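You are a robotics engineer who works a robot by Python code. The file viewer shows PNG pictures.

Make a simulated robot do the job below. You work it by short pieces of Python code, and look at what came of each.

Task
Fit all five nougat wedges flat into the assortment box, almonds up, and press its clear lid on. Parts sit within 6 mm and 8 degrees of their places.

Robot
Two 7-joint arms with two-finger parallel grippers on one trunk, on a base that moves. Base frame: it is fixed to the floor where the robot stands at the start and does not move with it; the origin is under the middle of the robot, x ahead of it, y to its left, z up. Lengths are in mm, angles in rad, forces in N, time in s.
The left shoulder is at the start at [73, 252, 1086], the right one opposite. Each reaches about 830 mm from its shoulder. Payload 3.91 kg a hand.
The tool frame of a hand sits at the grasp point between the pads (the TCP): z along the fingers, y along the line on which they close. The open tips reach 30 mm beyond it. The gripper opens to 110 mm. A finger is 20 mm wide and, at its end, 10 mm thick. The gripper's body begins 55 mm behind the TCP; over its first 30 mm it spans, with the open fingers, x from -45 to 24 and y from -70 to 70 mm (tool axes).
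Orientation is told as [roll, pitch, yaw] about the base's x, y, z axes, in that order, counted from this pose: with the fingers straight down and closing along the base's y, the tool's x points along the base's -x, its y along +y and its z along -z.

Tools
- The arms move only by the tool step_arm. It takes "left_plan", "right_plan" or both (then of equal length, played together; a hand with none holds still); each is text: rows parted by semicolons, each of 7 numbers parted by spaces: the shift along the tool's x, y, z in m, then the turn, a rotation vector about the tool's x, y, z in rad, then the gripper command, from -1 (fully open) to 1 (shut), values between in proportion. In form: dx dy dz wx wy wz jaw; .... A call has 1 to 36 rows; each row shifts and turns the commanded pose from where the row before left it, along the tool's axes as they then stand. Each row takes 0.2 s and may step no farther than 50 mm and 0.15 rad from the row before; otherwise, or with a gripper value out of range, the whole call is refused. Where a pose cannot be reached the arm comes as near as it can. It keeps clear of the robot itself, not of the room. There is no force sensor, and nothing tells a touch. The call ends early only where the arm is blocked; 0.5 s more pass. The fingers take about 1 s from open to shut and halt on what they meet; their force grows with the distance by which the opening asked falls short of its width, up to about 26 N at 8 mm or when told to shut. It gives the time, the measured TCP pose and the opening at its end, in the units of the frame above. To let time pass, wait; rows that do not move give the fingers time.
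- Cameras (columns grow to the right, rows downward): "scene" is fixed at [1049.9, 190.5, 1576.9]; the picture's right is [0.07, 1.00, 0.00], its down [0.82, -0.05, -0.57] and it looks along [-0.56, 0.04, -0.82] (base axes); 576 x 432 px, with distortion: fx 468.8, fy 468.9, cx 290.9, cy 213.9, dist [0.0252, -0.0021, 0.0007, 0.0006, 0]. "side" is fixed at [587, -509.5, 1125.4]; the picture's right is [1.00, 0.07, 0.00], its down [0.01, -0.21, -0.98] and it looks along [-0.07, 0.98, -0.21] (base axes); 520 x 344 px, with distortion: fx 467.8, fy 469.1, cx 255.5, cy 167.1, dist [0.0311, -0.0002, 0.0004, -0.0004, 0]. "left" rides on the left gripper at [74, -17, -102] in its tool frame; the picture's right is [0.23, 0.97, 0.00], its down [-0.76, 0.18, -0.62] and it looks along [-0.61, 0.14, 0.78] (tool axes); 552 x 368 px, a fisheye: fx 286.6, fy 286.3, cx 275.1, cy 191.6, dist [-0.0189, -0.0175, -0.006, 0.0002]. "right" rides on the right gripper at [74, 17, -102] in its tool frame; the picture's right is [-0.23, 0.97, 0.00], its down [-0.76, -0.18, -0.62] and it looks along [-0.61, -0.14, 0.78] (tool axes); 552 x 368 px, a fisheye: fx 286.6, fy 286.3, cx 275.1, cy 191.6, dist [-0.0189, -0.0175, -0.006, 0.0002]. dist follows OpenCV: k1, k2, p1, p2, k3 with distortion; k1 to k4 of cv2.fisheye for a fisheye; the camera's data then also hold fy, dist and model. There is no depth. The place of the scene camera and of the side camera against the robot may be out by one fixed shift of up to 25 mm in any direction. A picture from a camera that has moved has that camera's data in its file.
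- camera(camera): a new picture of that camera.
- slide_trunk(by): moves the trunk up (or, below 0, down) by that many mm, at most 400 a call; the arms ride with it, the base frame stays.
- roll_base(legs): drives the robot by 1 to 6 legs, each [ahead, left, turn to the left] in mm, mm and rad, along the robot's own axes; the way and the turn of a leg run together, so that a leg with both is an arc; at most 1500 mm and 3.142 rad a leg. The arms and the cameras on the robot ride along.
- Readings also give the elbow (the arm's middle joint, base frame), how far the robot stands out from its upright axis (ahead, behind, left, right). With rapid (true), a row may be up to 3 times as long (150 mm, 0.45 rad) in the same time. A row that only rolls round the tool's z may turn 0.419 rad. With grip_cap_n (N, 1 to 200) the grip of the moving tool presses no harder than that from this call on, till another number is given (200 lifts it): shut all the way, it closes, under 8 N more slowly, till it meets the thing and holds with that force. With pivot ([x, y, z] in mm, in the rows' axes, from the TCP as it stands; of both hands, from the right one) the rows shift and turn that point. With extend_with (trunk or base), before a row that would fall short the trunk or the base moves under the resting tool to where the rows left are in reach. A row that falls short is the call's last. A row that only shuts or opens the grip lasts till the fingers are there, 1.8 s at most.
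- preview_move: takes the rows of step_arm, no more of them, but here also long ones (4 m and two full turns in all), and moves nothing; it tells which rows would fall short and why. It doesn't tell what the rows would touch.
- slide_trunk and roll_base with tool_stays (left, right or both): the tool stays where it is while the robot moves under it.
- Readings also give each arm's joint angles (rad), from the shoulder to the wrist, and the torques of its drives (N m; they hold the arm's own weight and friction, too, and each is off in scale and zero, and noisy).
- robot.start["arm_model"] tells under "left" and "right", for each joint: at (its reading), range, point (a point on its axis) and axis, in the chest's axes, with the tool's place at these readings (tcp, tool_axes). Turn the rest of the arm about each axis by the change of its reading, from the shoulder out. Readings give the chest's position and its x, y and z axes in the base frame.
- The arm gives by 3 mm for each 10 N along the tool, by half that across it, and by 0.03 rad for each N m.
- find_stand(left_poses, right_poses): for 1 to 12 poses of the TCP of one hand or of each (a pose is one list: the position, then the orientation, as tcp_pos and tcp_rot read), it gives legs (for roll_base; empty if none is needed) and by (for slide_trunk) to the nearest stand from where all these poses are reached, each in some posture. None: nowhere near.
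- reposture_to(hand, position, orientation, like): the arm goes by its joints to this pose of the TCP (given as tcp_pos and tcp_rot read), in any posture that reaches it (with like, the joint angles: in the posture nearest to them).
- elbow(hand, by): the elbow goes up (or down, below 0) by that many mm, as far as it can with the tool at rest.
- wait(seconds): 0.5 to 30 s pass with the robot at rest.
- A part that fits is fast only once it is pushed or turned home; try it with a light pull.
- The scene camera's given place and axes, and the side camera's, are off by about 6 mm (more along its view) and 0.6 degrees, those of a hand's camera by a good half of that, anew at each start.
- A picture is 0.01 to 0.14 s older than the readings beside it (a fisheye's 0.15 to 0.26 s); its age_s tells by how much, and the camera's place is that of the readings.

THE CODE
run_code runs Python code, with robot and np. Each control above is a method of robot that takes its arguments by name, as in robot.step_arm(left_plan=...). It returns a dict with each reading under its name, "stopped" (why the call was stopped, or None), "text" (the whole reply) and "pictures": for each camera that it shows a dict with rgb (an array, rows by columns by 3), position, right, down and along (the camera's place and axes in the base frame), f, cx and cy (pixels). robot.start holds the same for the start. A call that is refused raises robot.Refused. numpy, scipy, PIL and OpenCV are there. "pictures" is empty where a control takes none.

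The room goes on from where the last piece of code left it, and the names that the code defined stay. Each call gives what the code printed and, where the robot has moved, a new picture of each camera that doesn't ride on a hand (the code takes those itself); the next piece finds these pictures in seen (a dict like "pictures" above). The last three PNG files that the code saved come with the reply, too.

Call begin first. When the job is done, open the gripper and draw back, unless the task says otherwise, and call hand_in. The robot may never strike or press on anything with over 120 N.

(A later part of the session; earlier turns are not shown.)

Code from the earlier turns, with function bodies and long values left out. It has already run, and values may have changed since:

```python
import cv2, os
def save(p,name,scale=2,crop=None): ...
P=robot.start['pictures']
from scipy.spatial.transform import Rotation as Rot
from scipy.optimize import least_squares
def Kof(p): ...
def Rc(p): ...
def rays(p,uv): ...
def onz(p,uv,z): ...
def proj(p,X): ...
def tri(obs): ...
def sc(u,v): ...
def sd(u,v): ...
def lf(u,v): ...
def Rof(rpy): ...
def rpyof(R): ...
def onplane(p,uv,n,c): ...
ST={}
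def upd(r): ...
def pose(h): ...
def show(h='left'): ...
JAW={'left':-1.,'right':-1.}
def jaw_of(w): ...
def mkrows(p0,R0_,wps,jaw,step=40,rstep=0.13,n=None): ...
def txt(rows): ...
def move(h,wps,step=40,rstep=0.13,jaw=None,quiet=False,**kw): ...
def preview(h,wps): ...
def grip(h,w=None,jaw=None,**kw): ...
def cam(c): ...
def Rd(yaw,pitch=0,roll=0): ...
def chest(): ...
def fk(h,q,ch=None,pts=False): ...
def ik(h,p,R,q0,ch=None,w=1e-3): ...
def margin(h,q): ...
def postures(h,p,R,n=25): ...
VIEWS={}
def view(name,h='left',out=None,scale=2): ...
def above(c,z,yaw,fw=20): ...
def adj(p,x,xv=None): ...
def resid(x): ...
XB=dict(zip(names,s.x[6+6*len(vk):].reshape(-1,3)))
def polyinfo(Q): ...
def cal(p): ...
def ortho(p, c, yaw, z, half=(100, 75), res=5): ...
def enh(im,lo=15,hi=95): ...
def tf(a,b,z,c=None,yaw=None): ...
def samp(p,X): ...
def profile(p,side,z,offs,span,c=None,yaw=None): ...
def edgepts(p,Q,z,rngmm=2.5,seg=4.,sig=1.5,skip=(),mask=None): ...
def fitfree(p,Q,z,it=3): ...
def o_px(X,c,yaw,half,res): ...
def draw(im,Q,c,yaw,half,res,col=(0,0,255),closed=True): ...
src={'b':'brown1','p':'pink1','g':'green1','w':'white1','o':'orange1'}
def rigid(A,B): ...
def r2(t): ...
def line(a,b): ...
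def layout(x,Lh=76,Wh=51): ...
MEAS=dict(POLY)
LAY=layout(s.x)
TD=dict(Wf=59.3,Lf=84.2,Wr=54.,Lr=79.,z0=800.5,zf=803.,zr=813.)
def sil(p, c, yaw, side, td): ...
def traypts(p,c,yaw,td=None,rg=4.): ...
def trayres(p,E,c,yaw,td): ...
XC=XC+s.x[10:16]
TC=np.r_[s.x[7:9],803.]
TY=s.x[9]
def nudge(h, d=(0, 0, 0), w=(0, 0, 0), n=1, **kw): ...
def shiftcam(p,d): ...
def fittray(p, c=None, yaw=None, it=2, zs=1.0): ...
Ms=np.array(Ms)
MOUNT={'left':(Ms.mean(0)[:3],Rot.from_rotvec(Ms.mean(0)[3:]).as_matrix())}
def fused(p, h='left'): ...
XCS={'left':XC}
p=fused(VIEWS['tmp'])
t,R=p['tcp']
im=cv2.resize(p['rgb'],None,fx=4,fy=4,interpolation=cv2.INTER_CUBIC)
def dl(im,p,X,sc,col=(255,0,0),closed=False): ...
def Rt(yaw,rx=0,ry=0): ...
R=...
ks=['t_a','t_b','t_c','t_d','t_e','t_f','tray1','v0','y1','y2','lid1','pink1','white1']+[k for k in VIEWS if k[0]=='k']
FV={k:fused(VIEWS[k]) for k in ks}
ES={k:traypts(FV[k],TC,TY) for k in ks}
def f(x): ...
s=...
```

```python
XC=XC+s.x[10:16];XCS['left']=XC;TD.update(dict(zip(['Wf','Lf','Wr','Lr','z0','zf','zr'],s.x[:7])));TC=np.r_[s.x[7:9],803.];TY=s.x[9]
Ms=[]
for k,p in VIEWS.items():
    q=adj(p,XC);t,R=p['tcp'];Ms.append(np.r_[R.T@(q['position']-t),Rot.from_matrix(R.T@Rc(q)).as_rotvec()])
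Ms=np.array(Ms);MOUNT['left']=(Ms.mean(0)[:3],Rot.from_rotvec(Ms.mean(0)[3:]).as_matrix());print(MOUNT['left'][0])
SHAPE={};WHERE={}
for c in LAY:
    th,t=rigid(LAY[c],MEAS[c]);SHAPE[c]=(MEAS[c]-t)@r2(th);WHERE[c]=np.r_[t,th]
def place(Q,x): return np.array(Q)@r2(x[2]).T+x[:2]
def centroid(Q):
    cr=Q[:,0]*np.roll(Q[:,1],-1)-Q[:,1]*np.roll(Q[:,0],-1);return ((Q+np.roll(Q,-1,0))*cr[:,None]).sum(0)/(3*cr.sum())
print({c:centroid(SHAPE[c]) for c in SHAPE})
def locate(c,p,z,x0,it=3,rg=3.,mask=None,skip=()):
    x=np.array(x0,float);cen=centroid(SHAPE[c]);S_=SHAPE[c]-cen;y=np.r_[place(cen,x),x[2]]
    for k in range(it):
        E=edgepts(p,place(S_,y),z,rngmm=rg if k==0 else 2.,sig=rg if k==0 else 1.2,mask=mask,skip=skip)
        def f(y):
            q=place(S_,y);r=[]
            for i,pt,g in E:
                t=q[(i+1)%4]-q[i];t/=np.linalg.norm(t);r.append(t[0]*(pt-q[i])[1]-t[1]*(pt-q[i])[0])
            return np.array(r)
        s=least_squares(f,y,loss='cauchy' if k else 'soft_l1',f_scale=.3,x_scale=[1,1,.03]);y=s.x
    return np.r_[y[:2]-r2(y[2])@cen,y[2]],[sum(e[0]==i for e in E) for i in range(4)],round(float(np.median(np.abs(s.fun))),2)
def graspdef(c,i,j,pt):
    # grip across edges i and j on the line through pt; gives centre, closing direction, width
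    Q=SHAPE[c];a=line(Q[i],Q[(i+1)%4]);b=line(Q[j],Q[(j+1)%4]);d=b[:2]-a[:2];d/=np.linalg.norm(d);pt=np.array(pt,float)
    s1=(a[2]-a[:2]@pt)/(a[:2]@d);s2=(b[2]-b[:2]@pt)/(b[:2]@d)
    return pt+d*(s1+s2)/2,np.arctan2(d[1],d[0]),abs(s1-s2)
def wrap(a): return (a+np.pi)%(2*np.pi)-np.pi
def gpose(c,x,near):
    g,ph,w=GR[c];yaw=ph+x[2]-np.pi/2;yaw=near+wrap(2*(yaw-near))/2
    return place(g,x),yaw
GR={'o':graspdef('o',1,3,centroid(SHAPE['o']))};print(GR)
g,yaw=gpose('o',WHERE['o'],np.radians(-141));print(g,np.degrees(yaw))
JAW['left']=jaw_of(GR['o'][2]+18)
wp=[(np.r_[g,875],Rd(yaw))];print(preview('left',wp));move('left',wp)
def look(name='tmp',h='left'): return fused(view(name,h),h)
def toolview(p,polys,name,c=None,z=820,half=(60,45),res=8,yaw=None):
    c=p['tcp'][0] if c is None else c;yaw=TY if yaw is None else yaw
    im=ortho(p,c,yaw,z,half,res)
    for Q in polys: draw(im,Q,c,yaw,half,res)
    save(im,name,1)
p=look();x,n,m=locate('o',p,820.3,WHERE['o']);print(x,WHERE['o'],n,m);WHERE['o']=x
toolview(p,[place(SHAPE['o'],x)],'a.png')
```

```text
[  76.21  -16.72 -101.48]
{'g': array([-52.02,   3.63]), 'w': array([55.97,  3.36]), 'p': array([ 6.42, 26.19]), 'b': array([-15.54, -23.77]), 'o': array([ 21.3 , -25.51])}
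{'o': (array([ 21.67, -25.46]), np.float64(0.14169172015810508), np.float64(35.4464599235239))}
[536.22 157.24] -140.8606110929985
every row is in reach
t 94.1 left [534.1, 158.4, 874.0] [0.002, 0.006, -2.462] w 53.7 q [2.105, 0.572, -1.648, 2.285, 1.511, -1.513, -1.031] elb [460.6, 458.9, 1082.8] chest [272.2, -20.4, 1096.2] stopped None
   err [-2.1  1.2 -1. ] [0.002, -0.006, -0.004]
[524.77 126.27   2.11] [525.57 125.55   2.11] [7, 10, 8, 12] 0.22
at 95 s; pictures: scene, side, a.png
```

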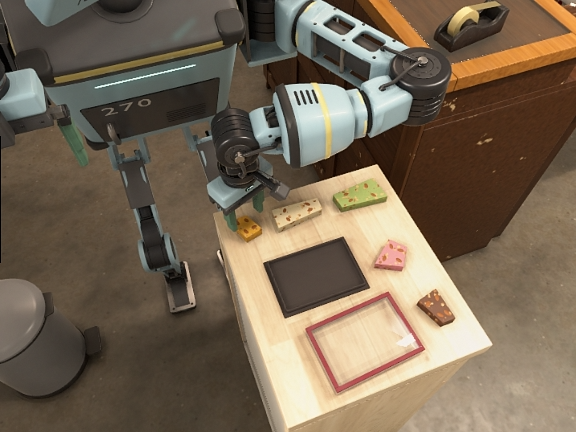

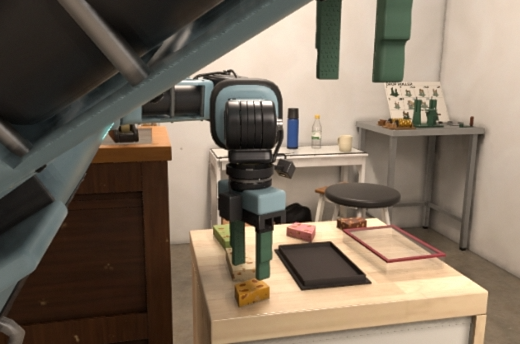

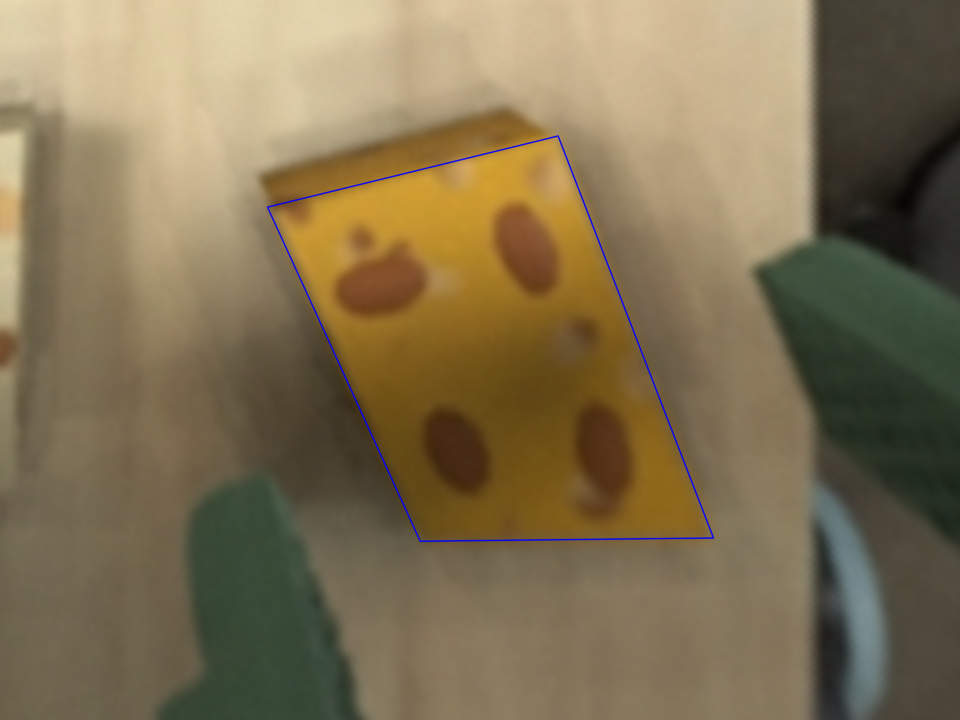

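```python
def goto(p,pos,R,h='left',step=12,**kw):
    t,Rm=p['tcp'];d=np.array(pos)-t;w=Rot.from_matrix(R@Rm.T).as_rotvec()
    return nudge(h,d,w,n=max(1,int(np.ceil(max(np.linalg.norm(d)/step,np.linalg.norm(w)/.1)))),**kw)
def pick_down(c,p,near,z,ztop=820.3):
    g,yaw=gpose(c,WHERE[c],near);goto(p,np.r_[g,z+1],Rd(yaw))
    for i in range(3):
        p=look();x,n,m=locate(c,p,ztop,WHERE[c]);g,yaw=gpose(c,x,near);t,R=p['tcp']
        e=np.r_[g,z]-t;ew=Rot.from_matrix(Rd(yaw)@R.T).as_rotvec();print('piece',x,n,m,'off',e,ew*1000)
        if np.abs(e).max()<.9 and np.abs(ew).max()<.006: break
        goto(p,np.r_[g,z],Rd(yaw))
    WHERE[c]=x
    return p
p=pick_down('o',p,yaw,836)
grip('left',jaw=1,grip_cap_n=12)
HELD={}
def inhand(c,p,x,ztop):
    t,R=p['tcp'];Q=place(SHAPE[c],x);HELD[c]=(np.c_[Q,np.full(4,ztop)]-t)@R;print('in hand',HELD[c].round(1).tolist())
p=look();x,n,m=locate('o',p,820.3,WHERE['o']);print(x,n,m,p['tcp'][0]);inhand('o',p,x,820.3)
nudge('left',(0,0,40),n=4);p=look();save(p,'b.png',2);show()
def heldpose(c,p):
    t,R=p['tcp'];W=t+HELD[c]@R.T;th,tt=rigid(SHAPE[c],W[:,:2]);return np.r_[tt,th],W[:,2].mean()
x0,z=heldpose('o',p);x,n,m=locate('o',p,z,x0);print(x0,x,z,n,m);toolview(p,[place(SHAPE['o'],x)],'a.png',z=z)
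```

```text
piece [521.91 125.98   2.07] [0, 5, 7, 6] 0.4 off [ -1.09   0.37 -12.77] [ 13.85  28.   -43.68]
STOPPED stopped in row 2 (left hand): the arm was blocked; the commanded pose is now the measured one
piece [527.64 126.69   2.18] [0, 8, 6, 6] 0.22 off [ -3.28   1.5  -12.43] [20.84 33.48 98.14]
piece [520.01 127.43   2.02] [0, 6, 6, 6] 0.47 off [ -4.45   2.99 -12.29] [  31.56   34.14 -143.79]
STOPPED stopped in row 2 (left hand): the arm was blocked; the commanded pose is now the measured one
grip 0.0 None
[519.64 128.86   2.05] [2, 6, 7, 10] 0.46 [539.47 157.52 849.34]
in hand [[-37.4, 9.3, 28.5], [-23.0, -24.4, 27.7], [22.9, -25.1, 28.8], [16.4, 11.7, 29.8]]
t 105.8 left [539.2, 158.5, 887.3] [0.034, 0.02, -2.509] w 0.0 q [2.112, 0.586, -1.611, 2.29, 1.517, -1.518, -1.089] elb [454.0, 461.8, 1088.9] chest [273.3, -20.8, 1097.1] stopped None
[519.48 129.59   2.05] [521.06 130.06   2.08] 858.0678201378569 [2, 8, 4, 12] 0.52
at 106 s; pictures: scene, side, b.png, a.png
```

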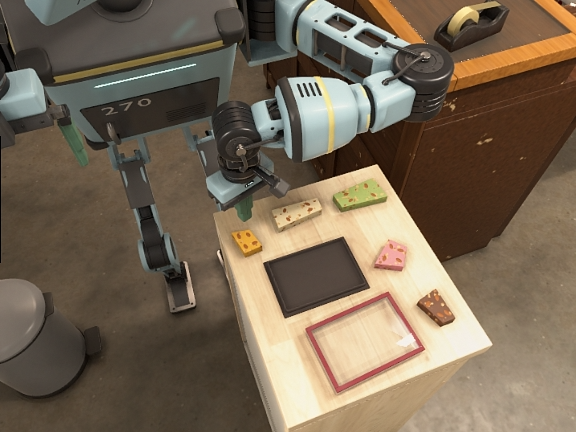

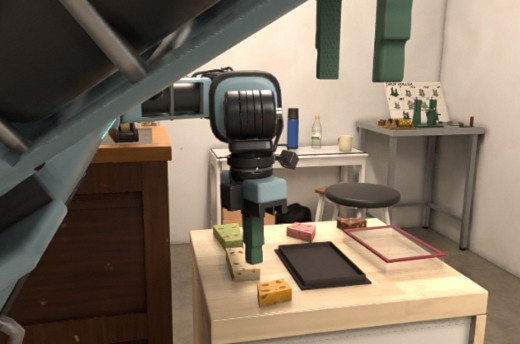

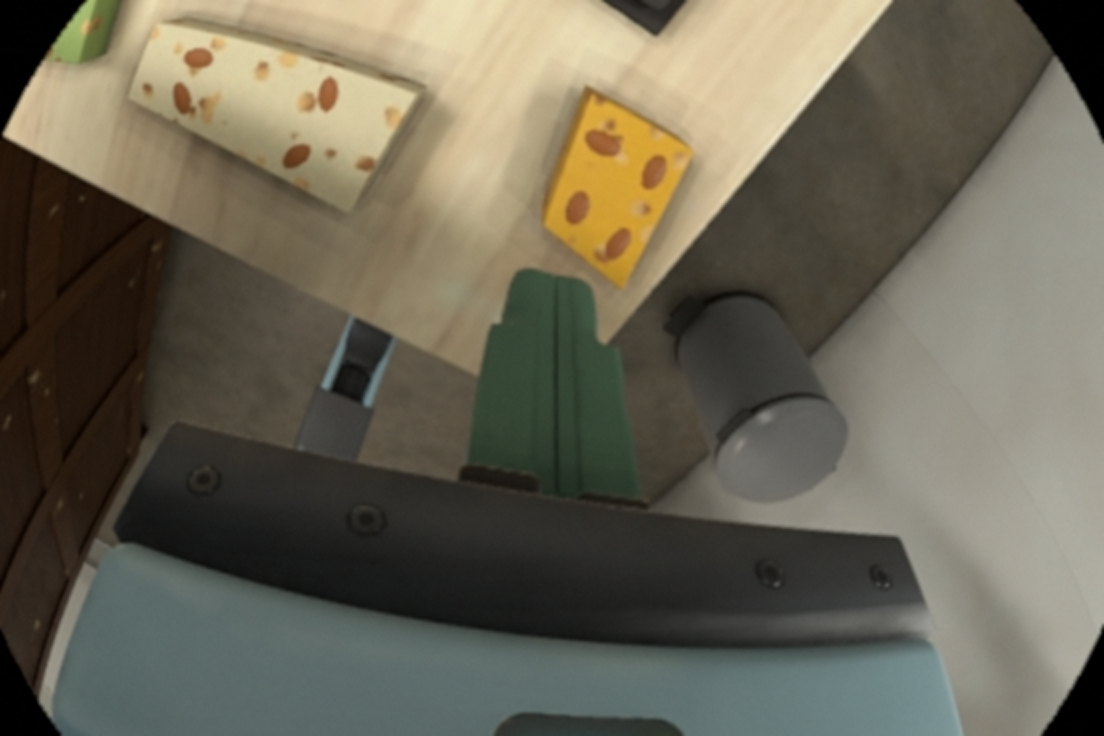

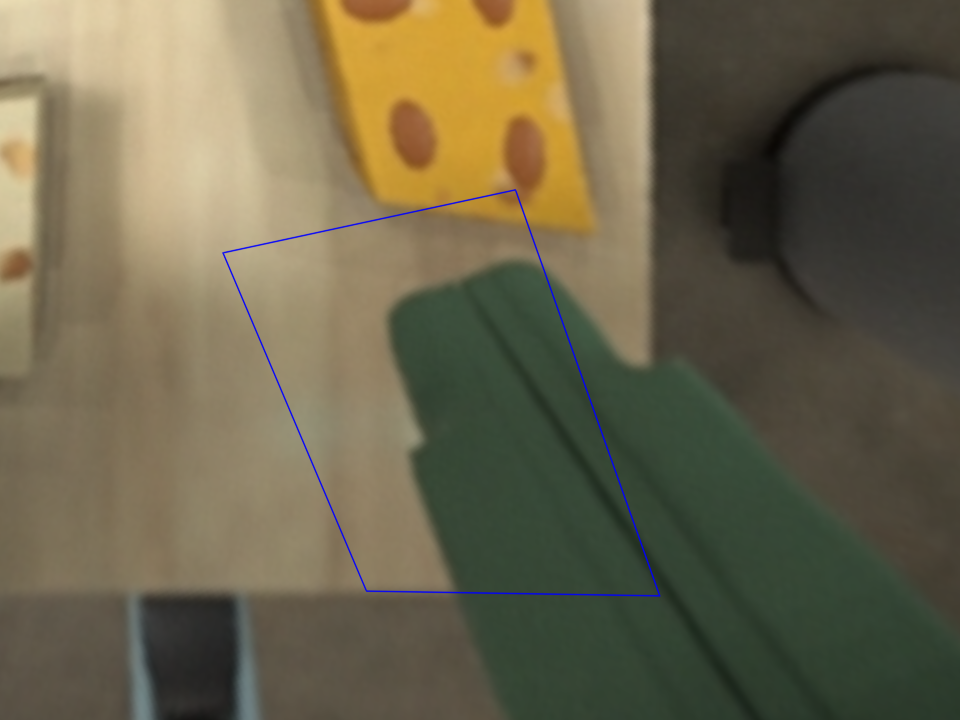

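```python
p=look('after');t,R=p['tcp'];print(t,rpyof(R))
Q=onz(p,[lf(622,289),lf(544,223),lf(588,92),lf(693,153)],820.3)[:,:2];th,tt=rigid(SHAPE['o'],Q)
x,n,m=locate('o',p,820.3,np.r_[tt,th]);print(x,n,m,place(GR['o'][0],x),*polyinfo(Q))
im=cv2.resize(p['rgb'],None,fx=4,fy=4,interpolation=cv2.INTER_CUBIC)
dl(im,p,t+np.array([[10,0,-30],[10,0,30],[10,10,30],[10,-10,30]])@R.T,4)
dl(im,p,np.c_[place(SHAPE['o'],x),np.full(4,820.3)],4,(0,0,255),True)
dl(im,p,np.c_[place(SHAPE['o'],x),np.full(4,800.5)],4,(0,255,255),True)
save(im[100:1100,800:1600],'a.png',1)
save(cam('side'),'b.png',5,(190,150,400,330))
# calibrate the fixed cameras to the hand camera's points
FX={}
pts={'scene':[('TNL',sc(708,57)),('TFR',sc(353,1113)),('tNR',sc(253,453)),('tFR',sc(342,672)),('tNL',sc(573,347)),('tFL',sc(680,550)),('lNR',sc(422,718)),('lFR',sc(550,970)),('lNL',sc(754,567)),('lFL',sc(899,794)),('g1',sc(697,113)),('g2',sc(748,183)),('o0',sc(118,286))],
 'side':[('TNL',sd(40,124)),('TFR',sd(1231,368)),('tNR',sd(488,358)),('tFR',sd(766,330)),('tNL',sd(377,201)),('lNR',sd(830,243)),('lFR',sd(1063,215)),('lNL',sd(652,119)),('lFL',sd(850,101)),('g1',sd(133,100)),('g2',sd(235,92))]}
for k in pts:
    X=np.array([XB[n] for n,_ in pts[k]]);uv=np.array([u for _,u in pts[k]])
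    s=least_squares(lambda x:np.r_[(proj(adj(P[k],x),X)-uv).ravel()/.5,x[:3]/20,x[3:]/.012],np.zeros(6),loss='soft_l1',x_scale='jac');FX[k]=s.x;print(k,s.x[:3],s.x[3:]*1e3,np.abs(s.fun[:-6]).mean()*.5)
print(proj(adj(P['side'],FX['side']),t+np.array([[0,0,30.]])@R.T))
```

```text
[539.33 158.34 886.95] [ 0.03  0.02 -2.51]
[554.15 129.81   1.93] [7, 10, 8, 12] 0.3 [570.4  159.03] len [35.65 44.24 37.4  52.34] ang [ 69.13 115.84  78.23  96.8 ] dir [  96.99   32.83  -68.94 -152.14] area -1682
scene [ 13.86 -11.59 -13.31] [ 4.34 10.68 13.42] 0.3638245045275316
side [ -4.79 -13.75   9.86] [ 5.03  4.83 -7.67] 0.4351668078709203
[[254.47 262.5 ]]
at 106 s; pictures: scene, side, a.png, b.png
```

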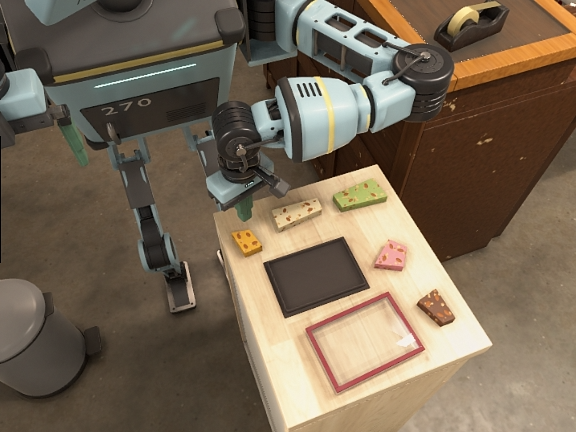

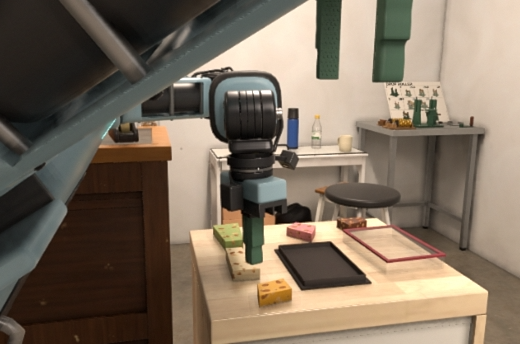

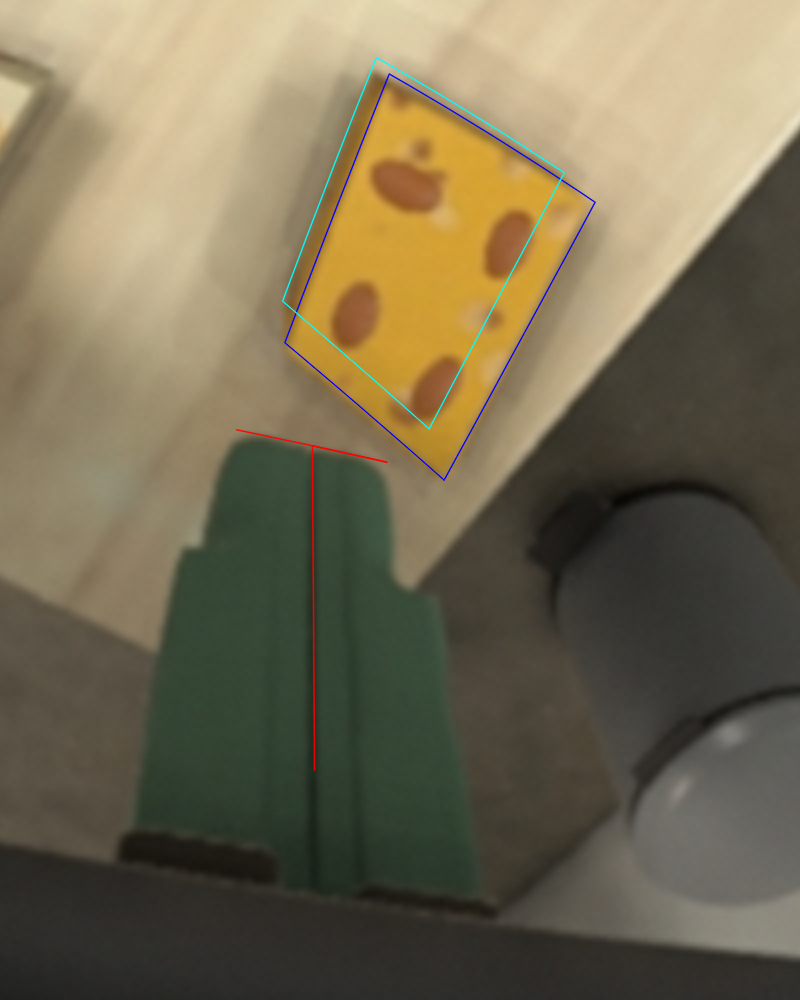

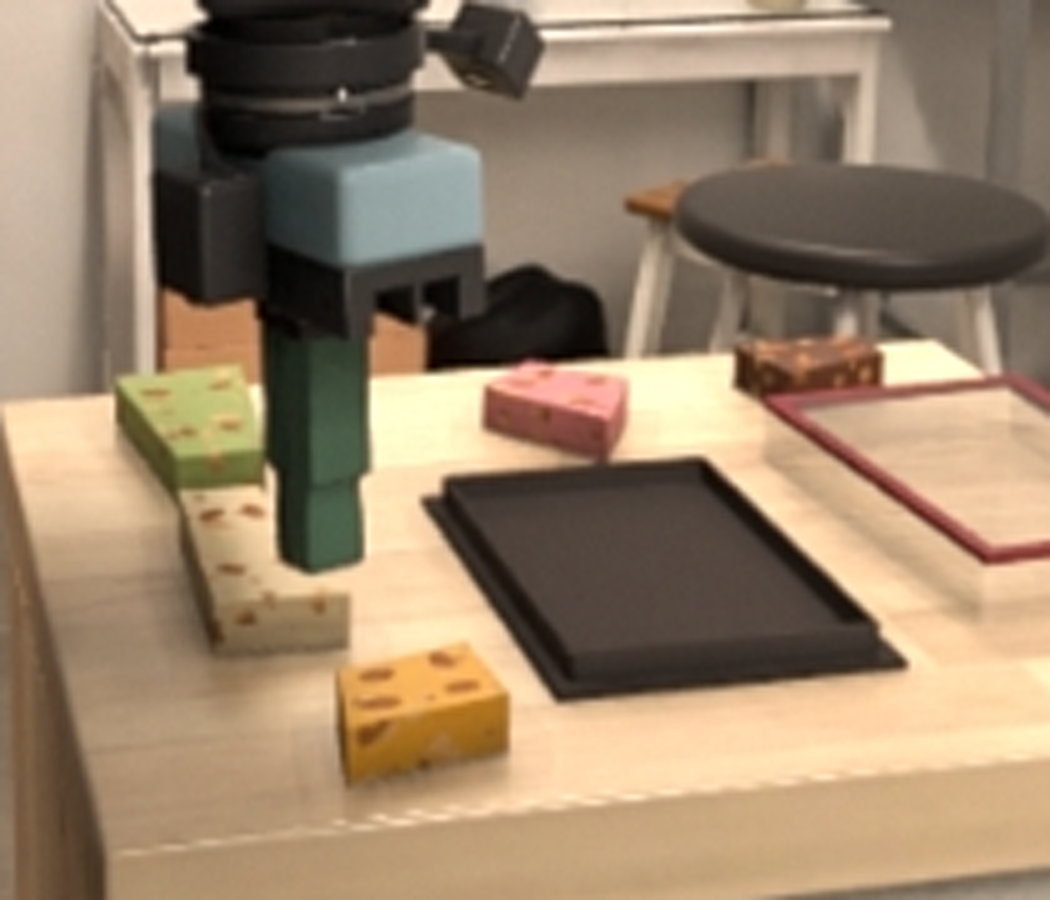

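```python
WHERE['o']=x
REF={}
def meancol(c,p,x,z):
    Q=place(SHAPE[c],x);cen=Q.mean(0);pts=[cen+f_*(Q[i]*(1-t)+Q[(i+1)%4]*t-cen) for i in range(4) for t in np.arange(0,1,.1) for f_ in(.5,.85)]
    v=samp(p,np.c_[np.array(pts),np.full(len(pts),z)]);return v/v.sum(1,keepdims=True)
for c,k in src.items():
    th,tt=rigid(SHAPE[c],MEAS[c]);REF[c]=np.median(meancol(c,cal(VIEWS[k]),np.r_[tt,th],820),0)
def colok(c,p,x,z): return float(np.mean(np.linalg.norm(meancol(c,p,x,z)-REF[c],axis=1)<.06))
class Abort(Exception): pass
def check(c,p,z,x0,tol=3.):
    x,n,m=locate(c,p,z,x0);cen=centroid(SHAPE[c]);dd=np.linalg.norm(place(cen,x)-place(cen,x0));ok=colok(c,p,x,z)
    print('  ',c,x,n,m,'shift %.1f col %.2f'%(dd,ok))
    if dd>tol or ok<.5 or m>.45:
        toolview(p,[place(SHAPE[c],x)],'a.png',z=z);raise Abort('piece not as expected')
    return x
def approach(c,near,extra=16,z=856):
    g,yaw=gpose(c,WHERE[c],near);p=look()
    for zz in(z+10,z):
        goto(p,np.r_[g,zz],Rd(yaw));p=look();WHERE[c]=check(c,p,820.3,WHERE[c]);g,yaw=gpose(c,WHERE[c],near)
    print('off',np.r_[g,z]-p['tcp'][0],Rot.from_matrix(Rd(yaw)@p['tcp'][1].T).as_rotvec()*1e3)
    toolview(p,[place(SHAPE[c],WHERE[c])],'a.png')
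    return p,g,yaw
g,yaw=gpose('o',WHERE['o'],np.radians(-150));print(g,np.degrees(yaw))
move('left',[(np.r_[g,885],Rd(yaw))],jaw=jaw_of(56))
p,g,yaw=approach('o',yaw)
```

```text
[570.4  159.03] -151.36405843124513
t 107.1 left [571.1, 158.4, 886.6] [0.006, 0.001, -2.64] w 55.7 q [2.14, 0.541, -1.623, 2.154, 1.569, -1.522, -1.312] elb [469.1, 448.5, 1087.1] chest [272.0, -20.1, 1092.8] stopped None
   err [ 0.7 -0.6  1.6] [-0.005, -0.004, 0.002]
   o [554.5  129.22   1.95] [7, 10, 8, 12] 0.17 shift 0.3 col 0.75
   o [553.4  130.21   1.95] [7, 10, 8, 12] 0.11 shift 1.5 col 0.78
off [ 0.01  0.44 -0.11] [-6.67 -0.79  0.78]
at 110 s; pictures: scene, side, a.png
```

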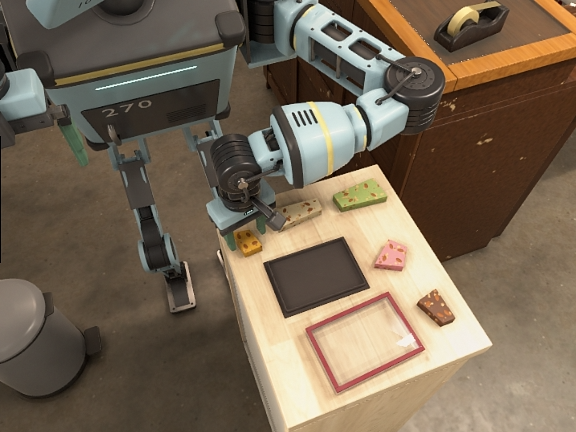

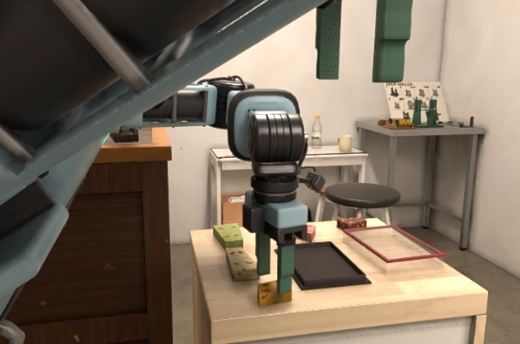

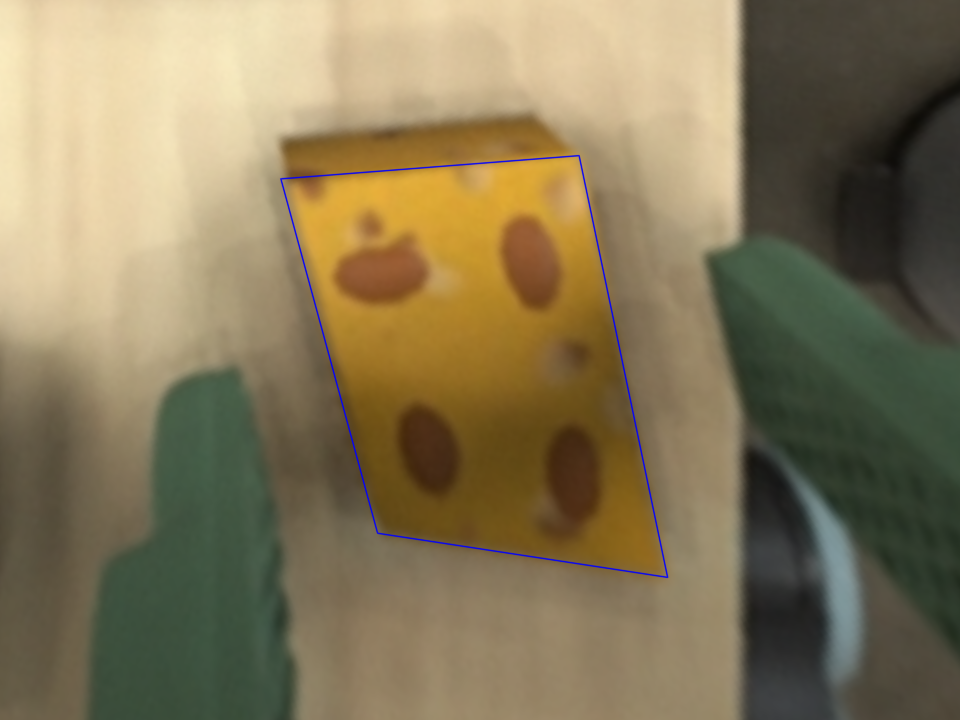

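```python
def descend(c,p,near,zs):
    for z in zs:
        g,yaw=gpose(c,WHERE[c],near);r=goto(p,np.r_[g,z],Rd(yaw),step=6);p=look();e=np.r_[g,z]-p['tcp'][0]
        print('off',e,Rot.from_matrix(Rd(yaw)@p['tcp'][1].T).as_rotvec()*1e3)
        if r['stopped'] or e[2]<-3: nudge('left',(0,0,15));raise Abort('held up')
        WHERE[c]=check(c,p,820.3,WHERE[c])
    return p
def take(c,cap=12,up=40):
    grip('left',jaw=1,grip_cap_n=cap);print('expected',GR[c][2])
    p=look();x=check(c,p,820.3,WHERE[c],tol=5);print(p['tcp'][0]);inhand(c,p,x,820.3)
    nudge('left',(0,0,up),n=max(2,int(up/8)));p=look();x0,z=heldpose(c,p);x=check(c,p,z,x0);print('slip',x-x0,ST['left_grip_width'])
    toolview(p,[place(SHAPE[c],x)],'a.png',z=z);save(cam('side'),'b.png',4,(190,150,460,330));return p
p=descend('o',p,yaw,[846,836.5]);p=take('o')
```

```text
off [-0.35  0.52 -0.22] [4.59 0.31 0.72]
   o [553.74 129.67   1.94] [7, 10, 8, 12] 0.11 shift 0.8 col 0.78
off [-0.62  0.1   1.32] [-6.28  2.26  4.17]
   o [555.41 130.24   1.94] [7, 10, 8, 12] 0.22 shift 1.8 col 0.74
grip 35.2 None
expected 35.4464599235239
   o [554.86 130.19   1.94] [7, 10, 8, 12] 0.32 shift 0.5 col 0.76
[570.2  159.02 835.28]
in hand [[-31.3, 16.7, 14.8], [-17.5, -17.3, 15.0], [28.4, -18.7, 15.2], [22.5, 18.3, 15.0]]
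   o [554.45 130.37   1.94] [7, 10, 8, 12] 0.34 shift 0.1 col 0.78
slip [ 0.15 -0.01  0.  ] 35.2
at 116 s; pictures: scene, side, a.png, b.png
```

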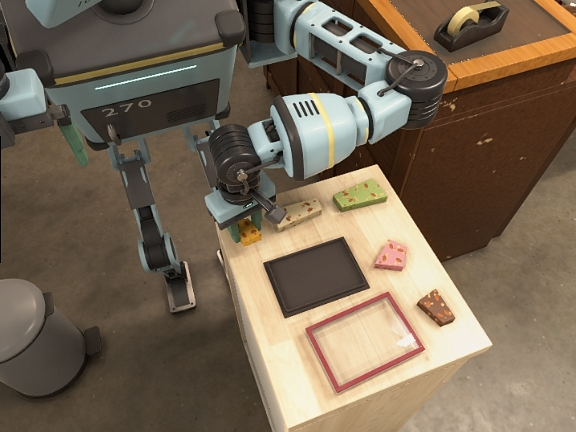

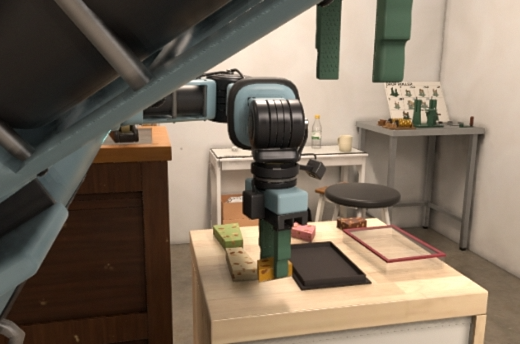

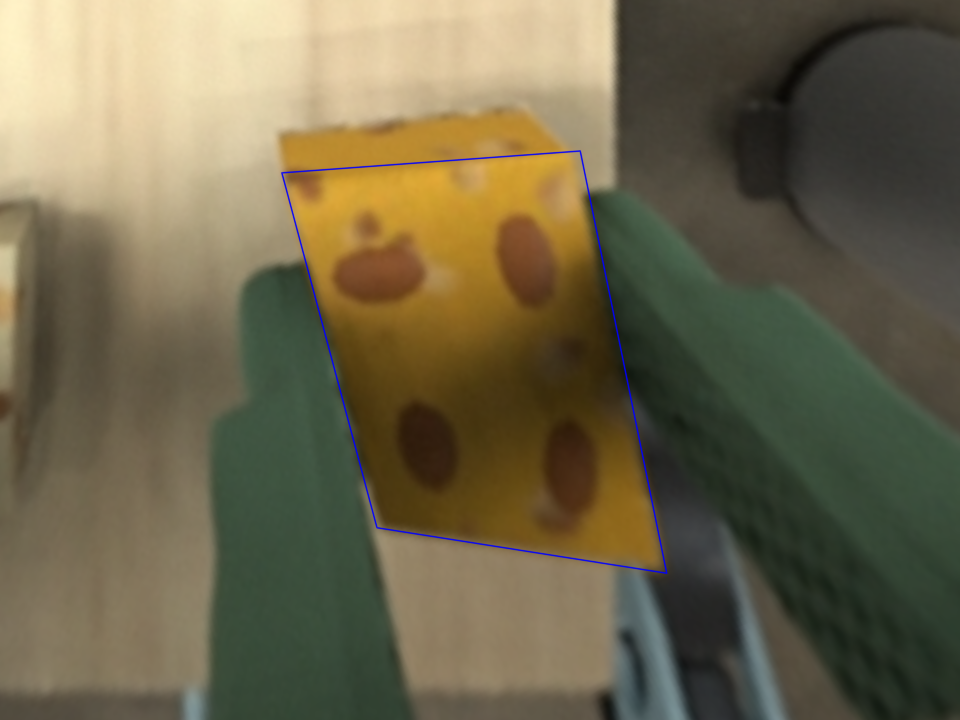

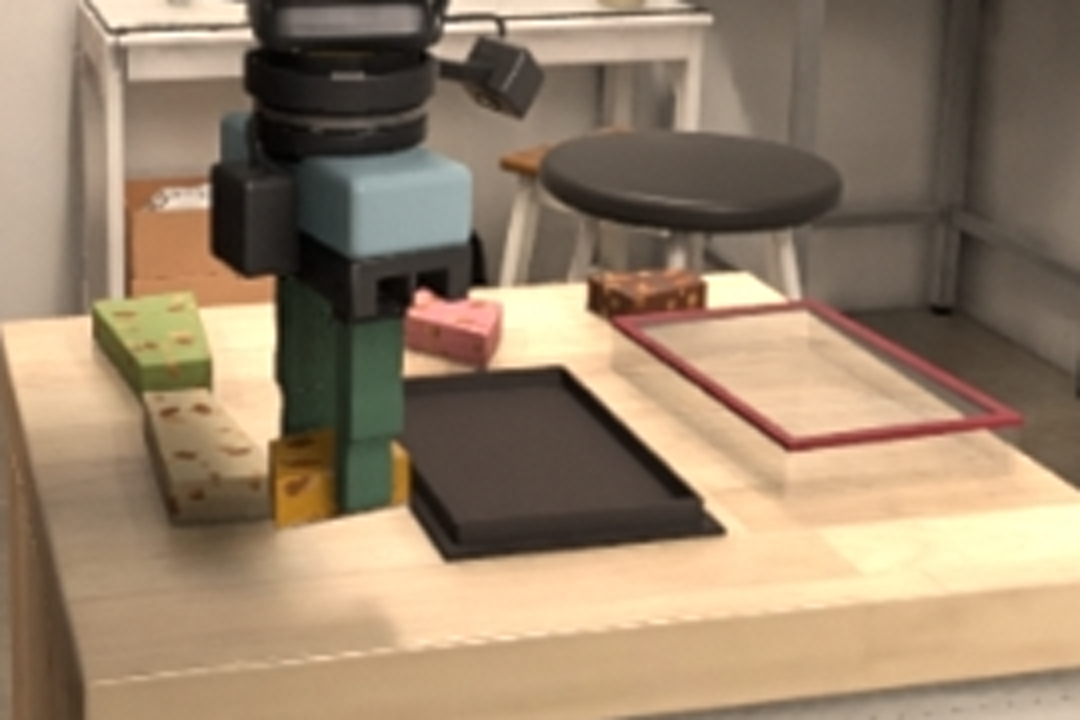

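```python
def comp(a,b): return np.r_[r2(a[2])@b[:2]+a[:2],a[2]+b[2]]
def inv(a): return np.r_[-r2(-a[2])@a[:2],-a[2]]
TRAY=np.r_[TC[:2],TY]
def LF(tr): return np.r_[tr[:2],tr[2]-np.pi/2]
def about(c,dx,dy,dth=0):
    cen=centroid(SHAPE[c]);return np.r_[cen+[dx,dy]-r2(dth)@cen,dth]
def dev(c,xl):
    cen=centroid(SHAPE[c]);return np.r_[place(cen,xl)-cen,np.degrees(wrap(xl[2]))]
def tcp_for(c,t,R,xnow,xgoal,z):
    M=comp(xgoal,inv(xnow));yaw=np.arctan2(-R[1,0],-R[0,0])+wrap(M[2])
    return np.r_[place(t[:2],M),z],Rd(yaw)
INTRAY={}
def seetray(p):
    global TRAY
    x,n,m=fittray(p,TRAY[:2],TRAY[2],zs=.6)
    if np.linalg.norm(x[:2]-TRAY[:2])>3 or m>.3 or sum(k>=5 for k in n)<3: print('TRAY?',x,n,m);save(p,'a.png',2);raise Abort('tray not as expected')
    q=shiftcam(p,(0,0,x[3]));q['tcp']=(p['tcp'][0]+[0,0,x[3]],p['tcp'][1])
    return q,x[:3],n
RIM=np.array([[-76,-51],[-76,51],[76,51],[76,-51.]])
def measure(c,pic=True):
    p,tr,n=seetray(look());x0,z=heldpose(c,p);x=check(c,p,z,x0);xl=comp(inv(LF(tr)),x)
    print('tray',tr[:2],np.degrees(tr[2]).round(2),n,'| tcp z %.1f top z %.1f'%(p['tcp'][0][2],z),'| piece dev',dev(c,xl))
    if pic: toolview(p,[place(SHAPE[c],x),place(RIM,LF(tr))]+[place(place(SHAPE[k],v),LF(tr)) for k,v in INTRAY.items()],'a.png',c=tr,z=823,half=(90,65),res=6,yaw=tr[2])
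    return p,tr,x,xl
def steer(c,goal,z,tol=.5,tries=3,st=None,step=6):
    st=st or measure(c,False)
    for i in range(tries):
        p,tr,x,xl=st;pos,R=tcp_for(c,*p['tcp'],x,comp(LF(tr),goal),z);r=goto(p,pos,R,step=step);st=measure(c)
        e=dev(c,st[3])-dev(c,goal);ez=st[0]['tcp'][0][2]-z
        if r['stopped'] or ez>2.5: nudge('left',(0,0,8));raise Abort('held up')
        if np.abs(e[:2]).max()<tol and abs(e[2])<.6 and abs(ez)<1.2: break
    return st
def carry(c,goal,z,via=None):
    p=look();x0,_=heldpose(c,p);t,R=p['tcp'];pos,R1=tcp_for(c,t,R,x0,comp(LF(TRAY),goal),z);print('to',pos,np.degrees(rpyof(R1)[2]))
    wp=[(pos,R1)] if via is None else [(np.r_[(t[:2]+pos[:2])/2,max(z,t[2])],Rd(via)),(pos,R1)]
    pv=preview('left',wp);print(pv)
    if 'every row' not in pv: raise Abort(pv)
    move('left',wp,step=25,rstep=.11)
carry('o',about('o',0,3),875,via=np.radians(-65))
st=measure('o');save(st[0],'b.png',2)
```

```text
to [631.28 258.29 875.  ] 24.309568401053887
every row is in reach
t 123.2 left [632.0, 257.6, 875.4] [-0.008, 0.002, 0.424] w 35.2 q [2.079, 0.712, -1.595, 1.934, 1.538, -1.532, 1.361] elb [424.8, 489.9, 1078.5] chest [273.8, -20.8, 1095.8] stopped None
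   err [ 0.7 -0.7  0.4] [-0.008, -0.001, -0.0]
   o [649.17 285.26  -1.27] [7, 10, 8, 12] 0.21 shift 0.8 col 0.74
tray [646.49 284.47] 16.25 [23, 19, 22, 23] | tcp z 875.2 top z 860.2 | piece dev [0.51 3.23 1.17]
at 124 s; pictures: scene, side, a.png, b.png
```

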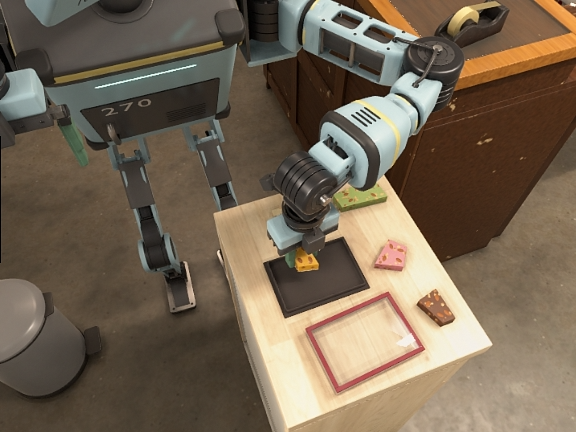

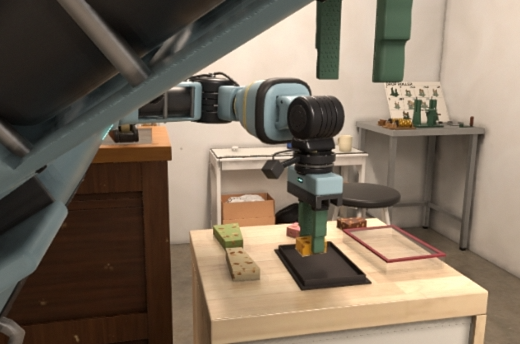

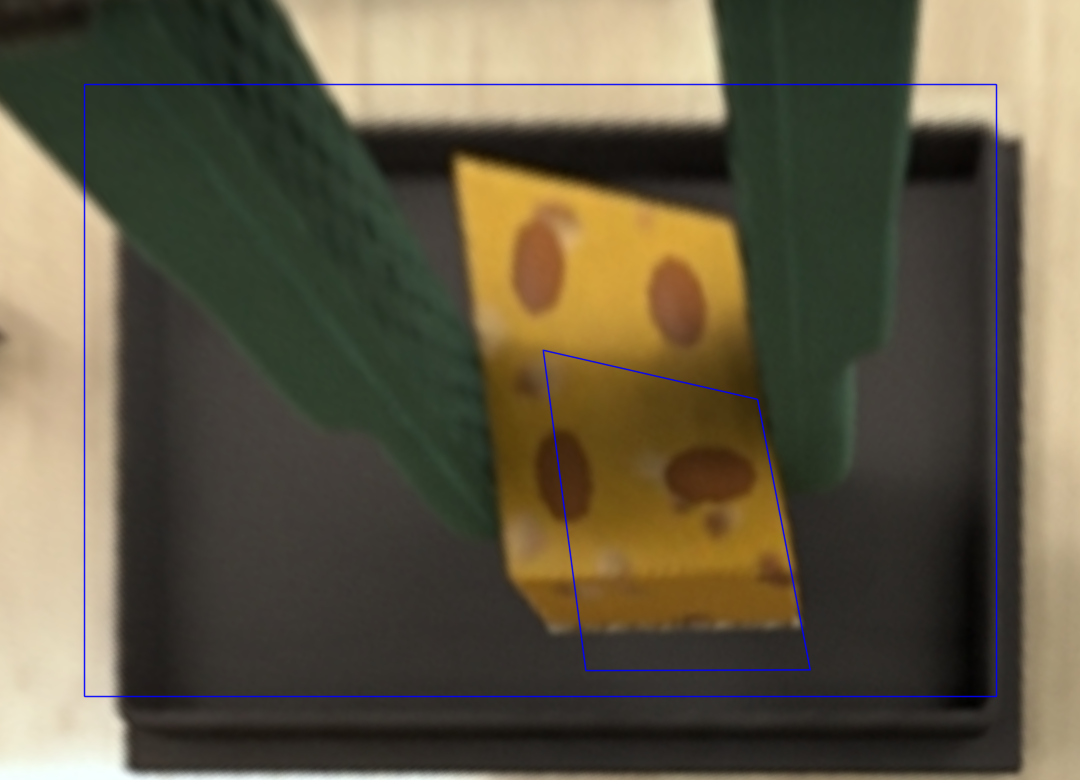

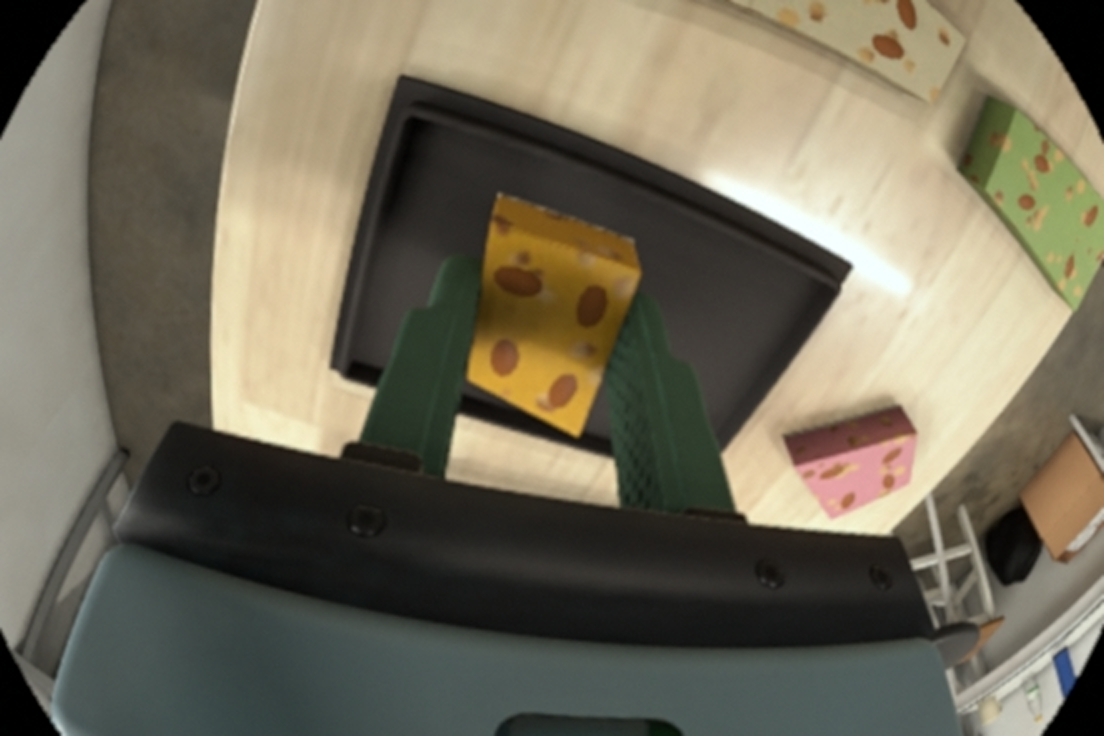

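```python
st=steer('o',about('o',0,3),852,tol=1.2,st=st)
st=steer('o',about('o',0,3),840,tol=1.2,st=st)
st=steer('o',about('o',0,0),839,tol=.5,st=st)
save(st[0],'b.png',2)
```

```text
o [648.65 285.89  -1.28] [7, 10, 8, 12] 0.31 shift 0.8 col 0.75
tray [645.74 284.8 ] 16.23 [36, 19, 23, 23] | tcp z 852.1 top z 837.1 | piece dev [-0.1   3.2   0.29]
   o [649.74 284.44  -1.29] [7, 10, 8, 12] 0.31 shift 0.9 col 0.71
tray [646.61 284.16] 16.16 [32, 1, 21, 23] | tcp z 840.4 top z 825.4 | piece dev [0.62 3.1  0.04]
   o [645.82 284.33  -1.29] [7, 10, 8, 12] 0.33 shift 0.8 col 0.74
tray [645.68 284.04] 16.13 [26, 0, 20, 23] | tcp z 840.4 top z 825.4 | piece dev [-0.23  0.22  0.02]
   o [645.81 284.19  -1.29] [7, 10, 8, 12] 0.3 shift 0.7 col 0.74
tray [645.67 284.07] 16.14 [32, 0, 21, 23] | tcp z 840.3 top z 825.3 | piece dev [-0.15  0.1  -0.17]
   o [646.66 284.69  -1.3 ] [7, 10, 8, 12] 0.32 shift 0.8 col 0.74
tray [646.19 284.77] 16.19 [36, 0, 21, 23] | tcp z 840.2 top z 825.2 | piece dev [ 0.03  0.29 -0.39]
at 130 s; pictures: scene, side, a.png, b.png
```

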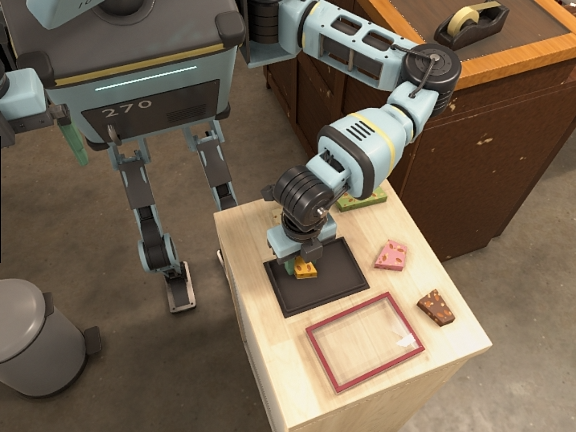

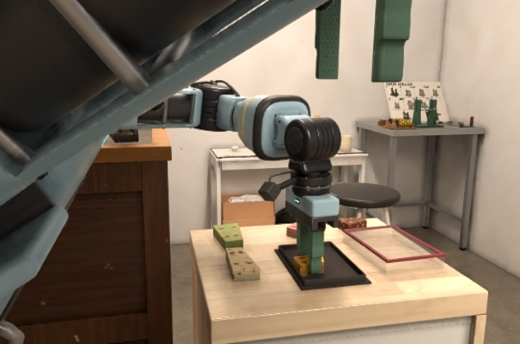

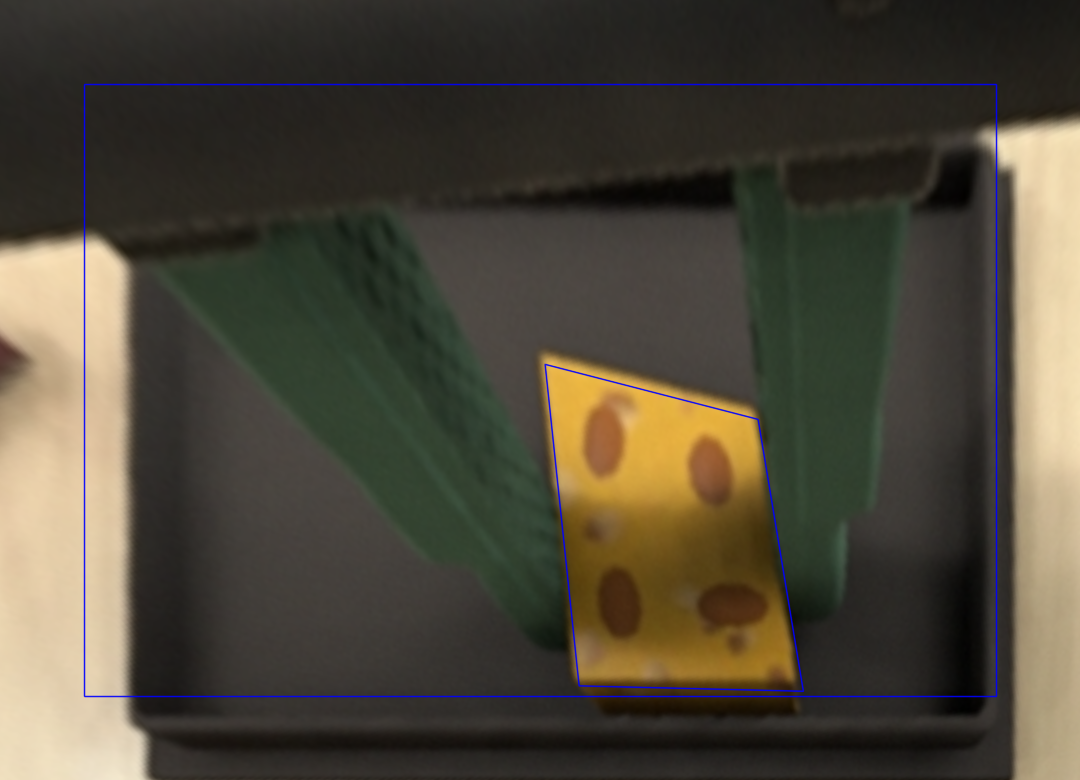

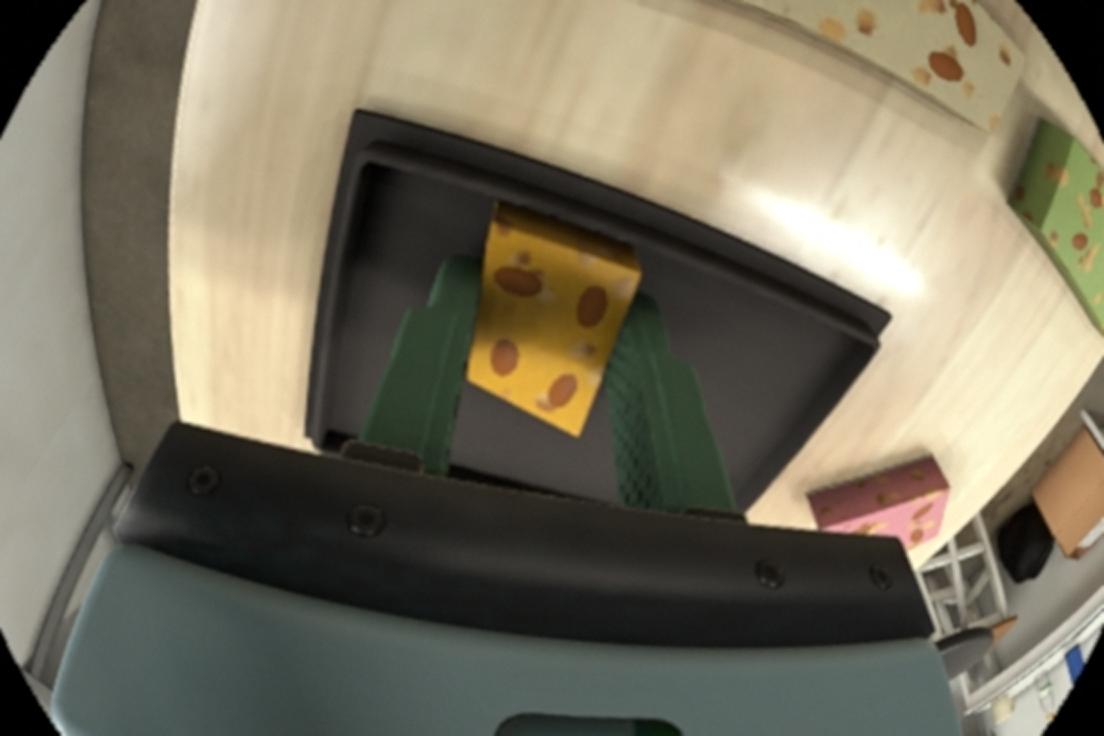

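```python
show();print(ST['left_joint torques'])
nudge('left',(0,0,2));st=measure('o');show();print(ST['left_joint torques'])
grip('left',w=48)
nudge('left',(0,0,45),n=5)
def survey(cs,z=824.5,name='a.png',guess=None):
    p,tr,n=seetray(look());polys=[];print('tray',tr[:2],np.degrees(tr[2]).round(2),n)
    for c in cs:
        x0=comp(LF(tr),INTRAY.get(c,np.zeros(3)));x,n,m=locate(c,p,z,x0,rg=2.);xl=comp(inv(LF(tr)),x);INTRAY[c]=xl;print(c,dev(c,xl),n,m,colok(c,p,x,z));polys.append(place(SHAPE[c],x))
    toolview(p,polys+[place(RIM,LF(tr))],name,c=tr,z=z,half=(90,65),res=6,yaw=tr[2]);return p,tr
move('left',[(tf(5,0,890),Rd(TY))],jaw=-1)
p,tr=survey('o');VIEWS['o_in']=VIEWS['tmp']
save(cam('side'),'b.png',6,(250,220,400,310))
```

```text
t 129.7 left [627.7, 257.4, 841.0] [-0.003, -0.003, 0.397] w 35.0 q [2.049, 0.712, -1.651, 1.937, 1.48, -1.47, 1.346] elb [424.9, 491.3, 1062.1] chest [273.3, -20.8, 1092.7] stopped None
[12.03, -0.39, 6.43, 0.4, -0.35, 0.57, 0.06]
   o [646.55 284.7   -1.29] [7, 10, 8, 12] 0.31 shift 0.9 col 0.74
tray [645.98 284.88] 16.23 [26, 0, 21, 23] | tcp z 840.2 top z 825.2 | piece dev [ 0.2   0.39 -0.29]
t 130.7 left [627.7, 257.2, 841.1] [0.001, -0.005, 0.398] w 35.0 q [2.049, 0.71, -1.653, 1.941, 1.478, -1.473, 1.349] elb [428.3, 489.1, 1062.4] chest [273.5, -22.4, 1091.7] stopped None
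[12.81, 0.12, 7.34, 0.98, -0.03, 0.13, 0.07]
grip 47.8 None
t 133.9 left [652.5, 287.2, 887.9] [0.002, -0.002, 0.286] w 110.0 q [2.128, 0.731, -1.6, 1.847, 1.573, -1.546, 1.119] elb [420.8, 492.3, 1084.9] chest [273.7, -22.4, 1091.3] stopped None
   err [ 1.5  0.9 -2.1] [0.002, -0.001, 0.003]
tray [647.26 285.54] 16.22 [30, 36, 15, 18]
o [-0.66  0.89 -0.74] [7, 10, 8, 12] 0.1 0.75
at 134 s; pictures: scene, side, a.png, b.png
```

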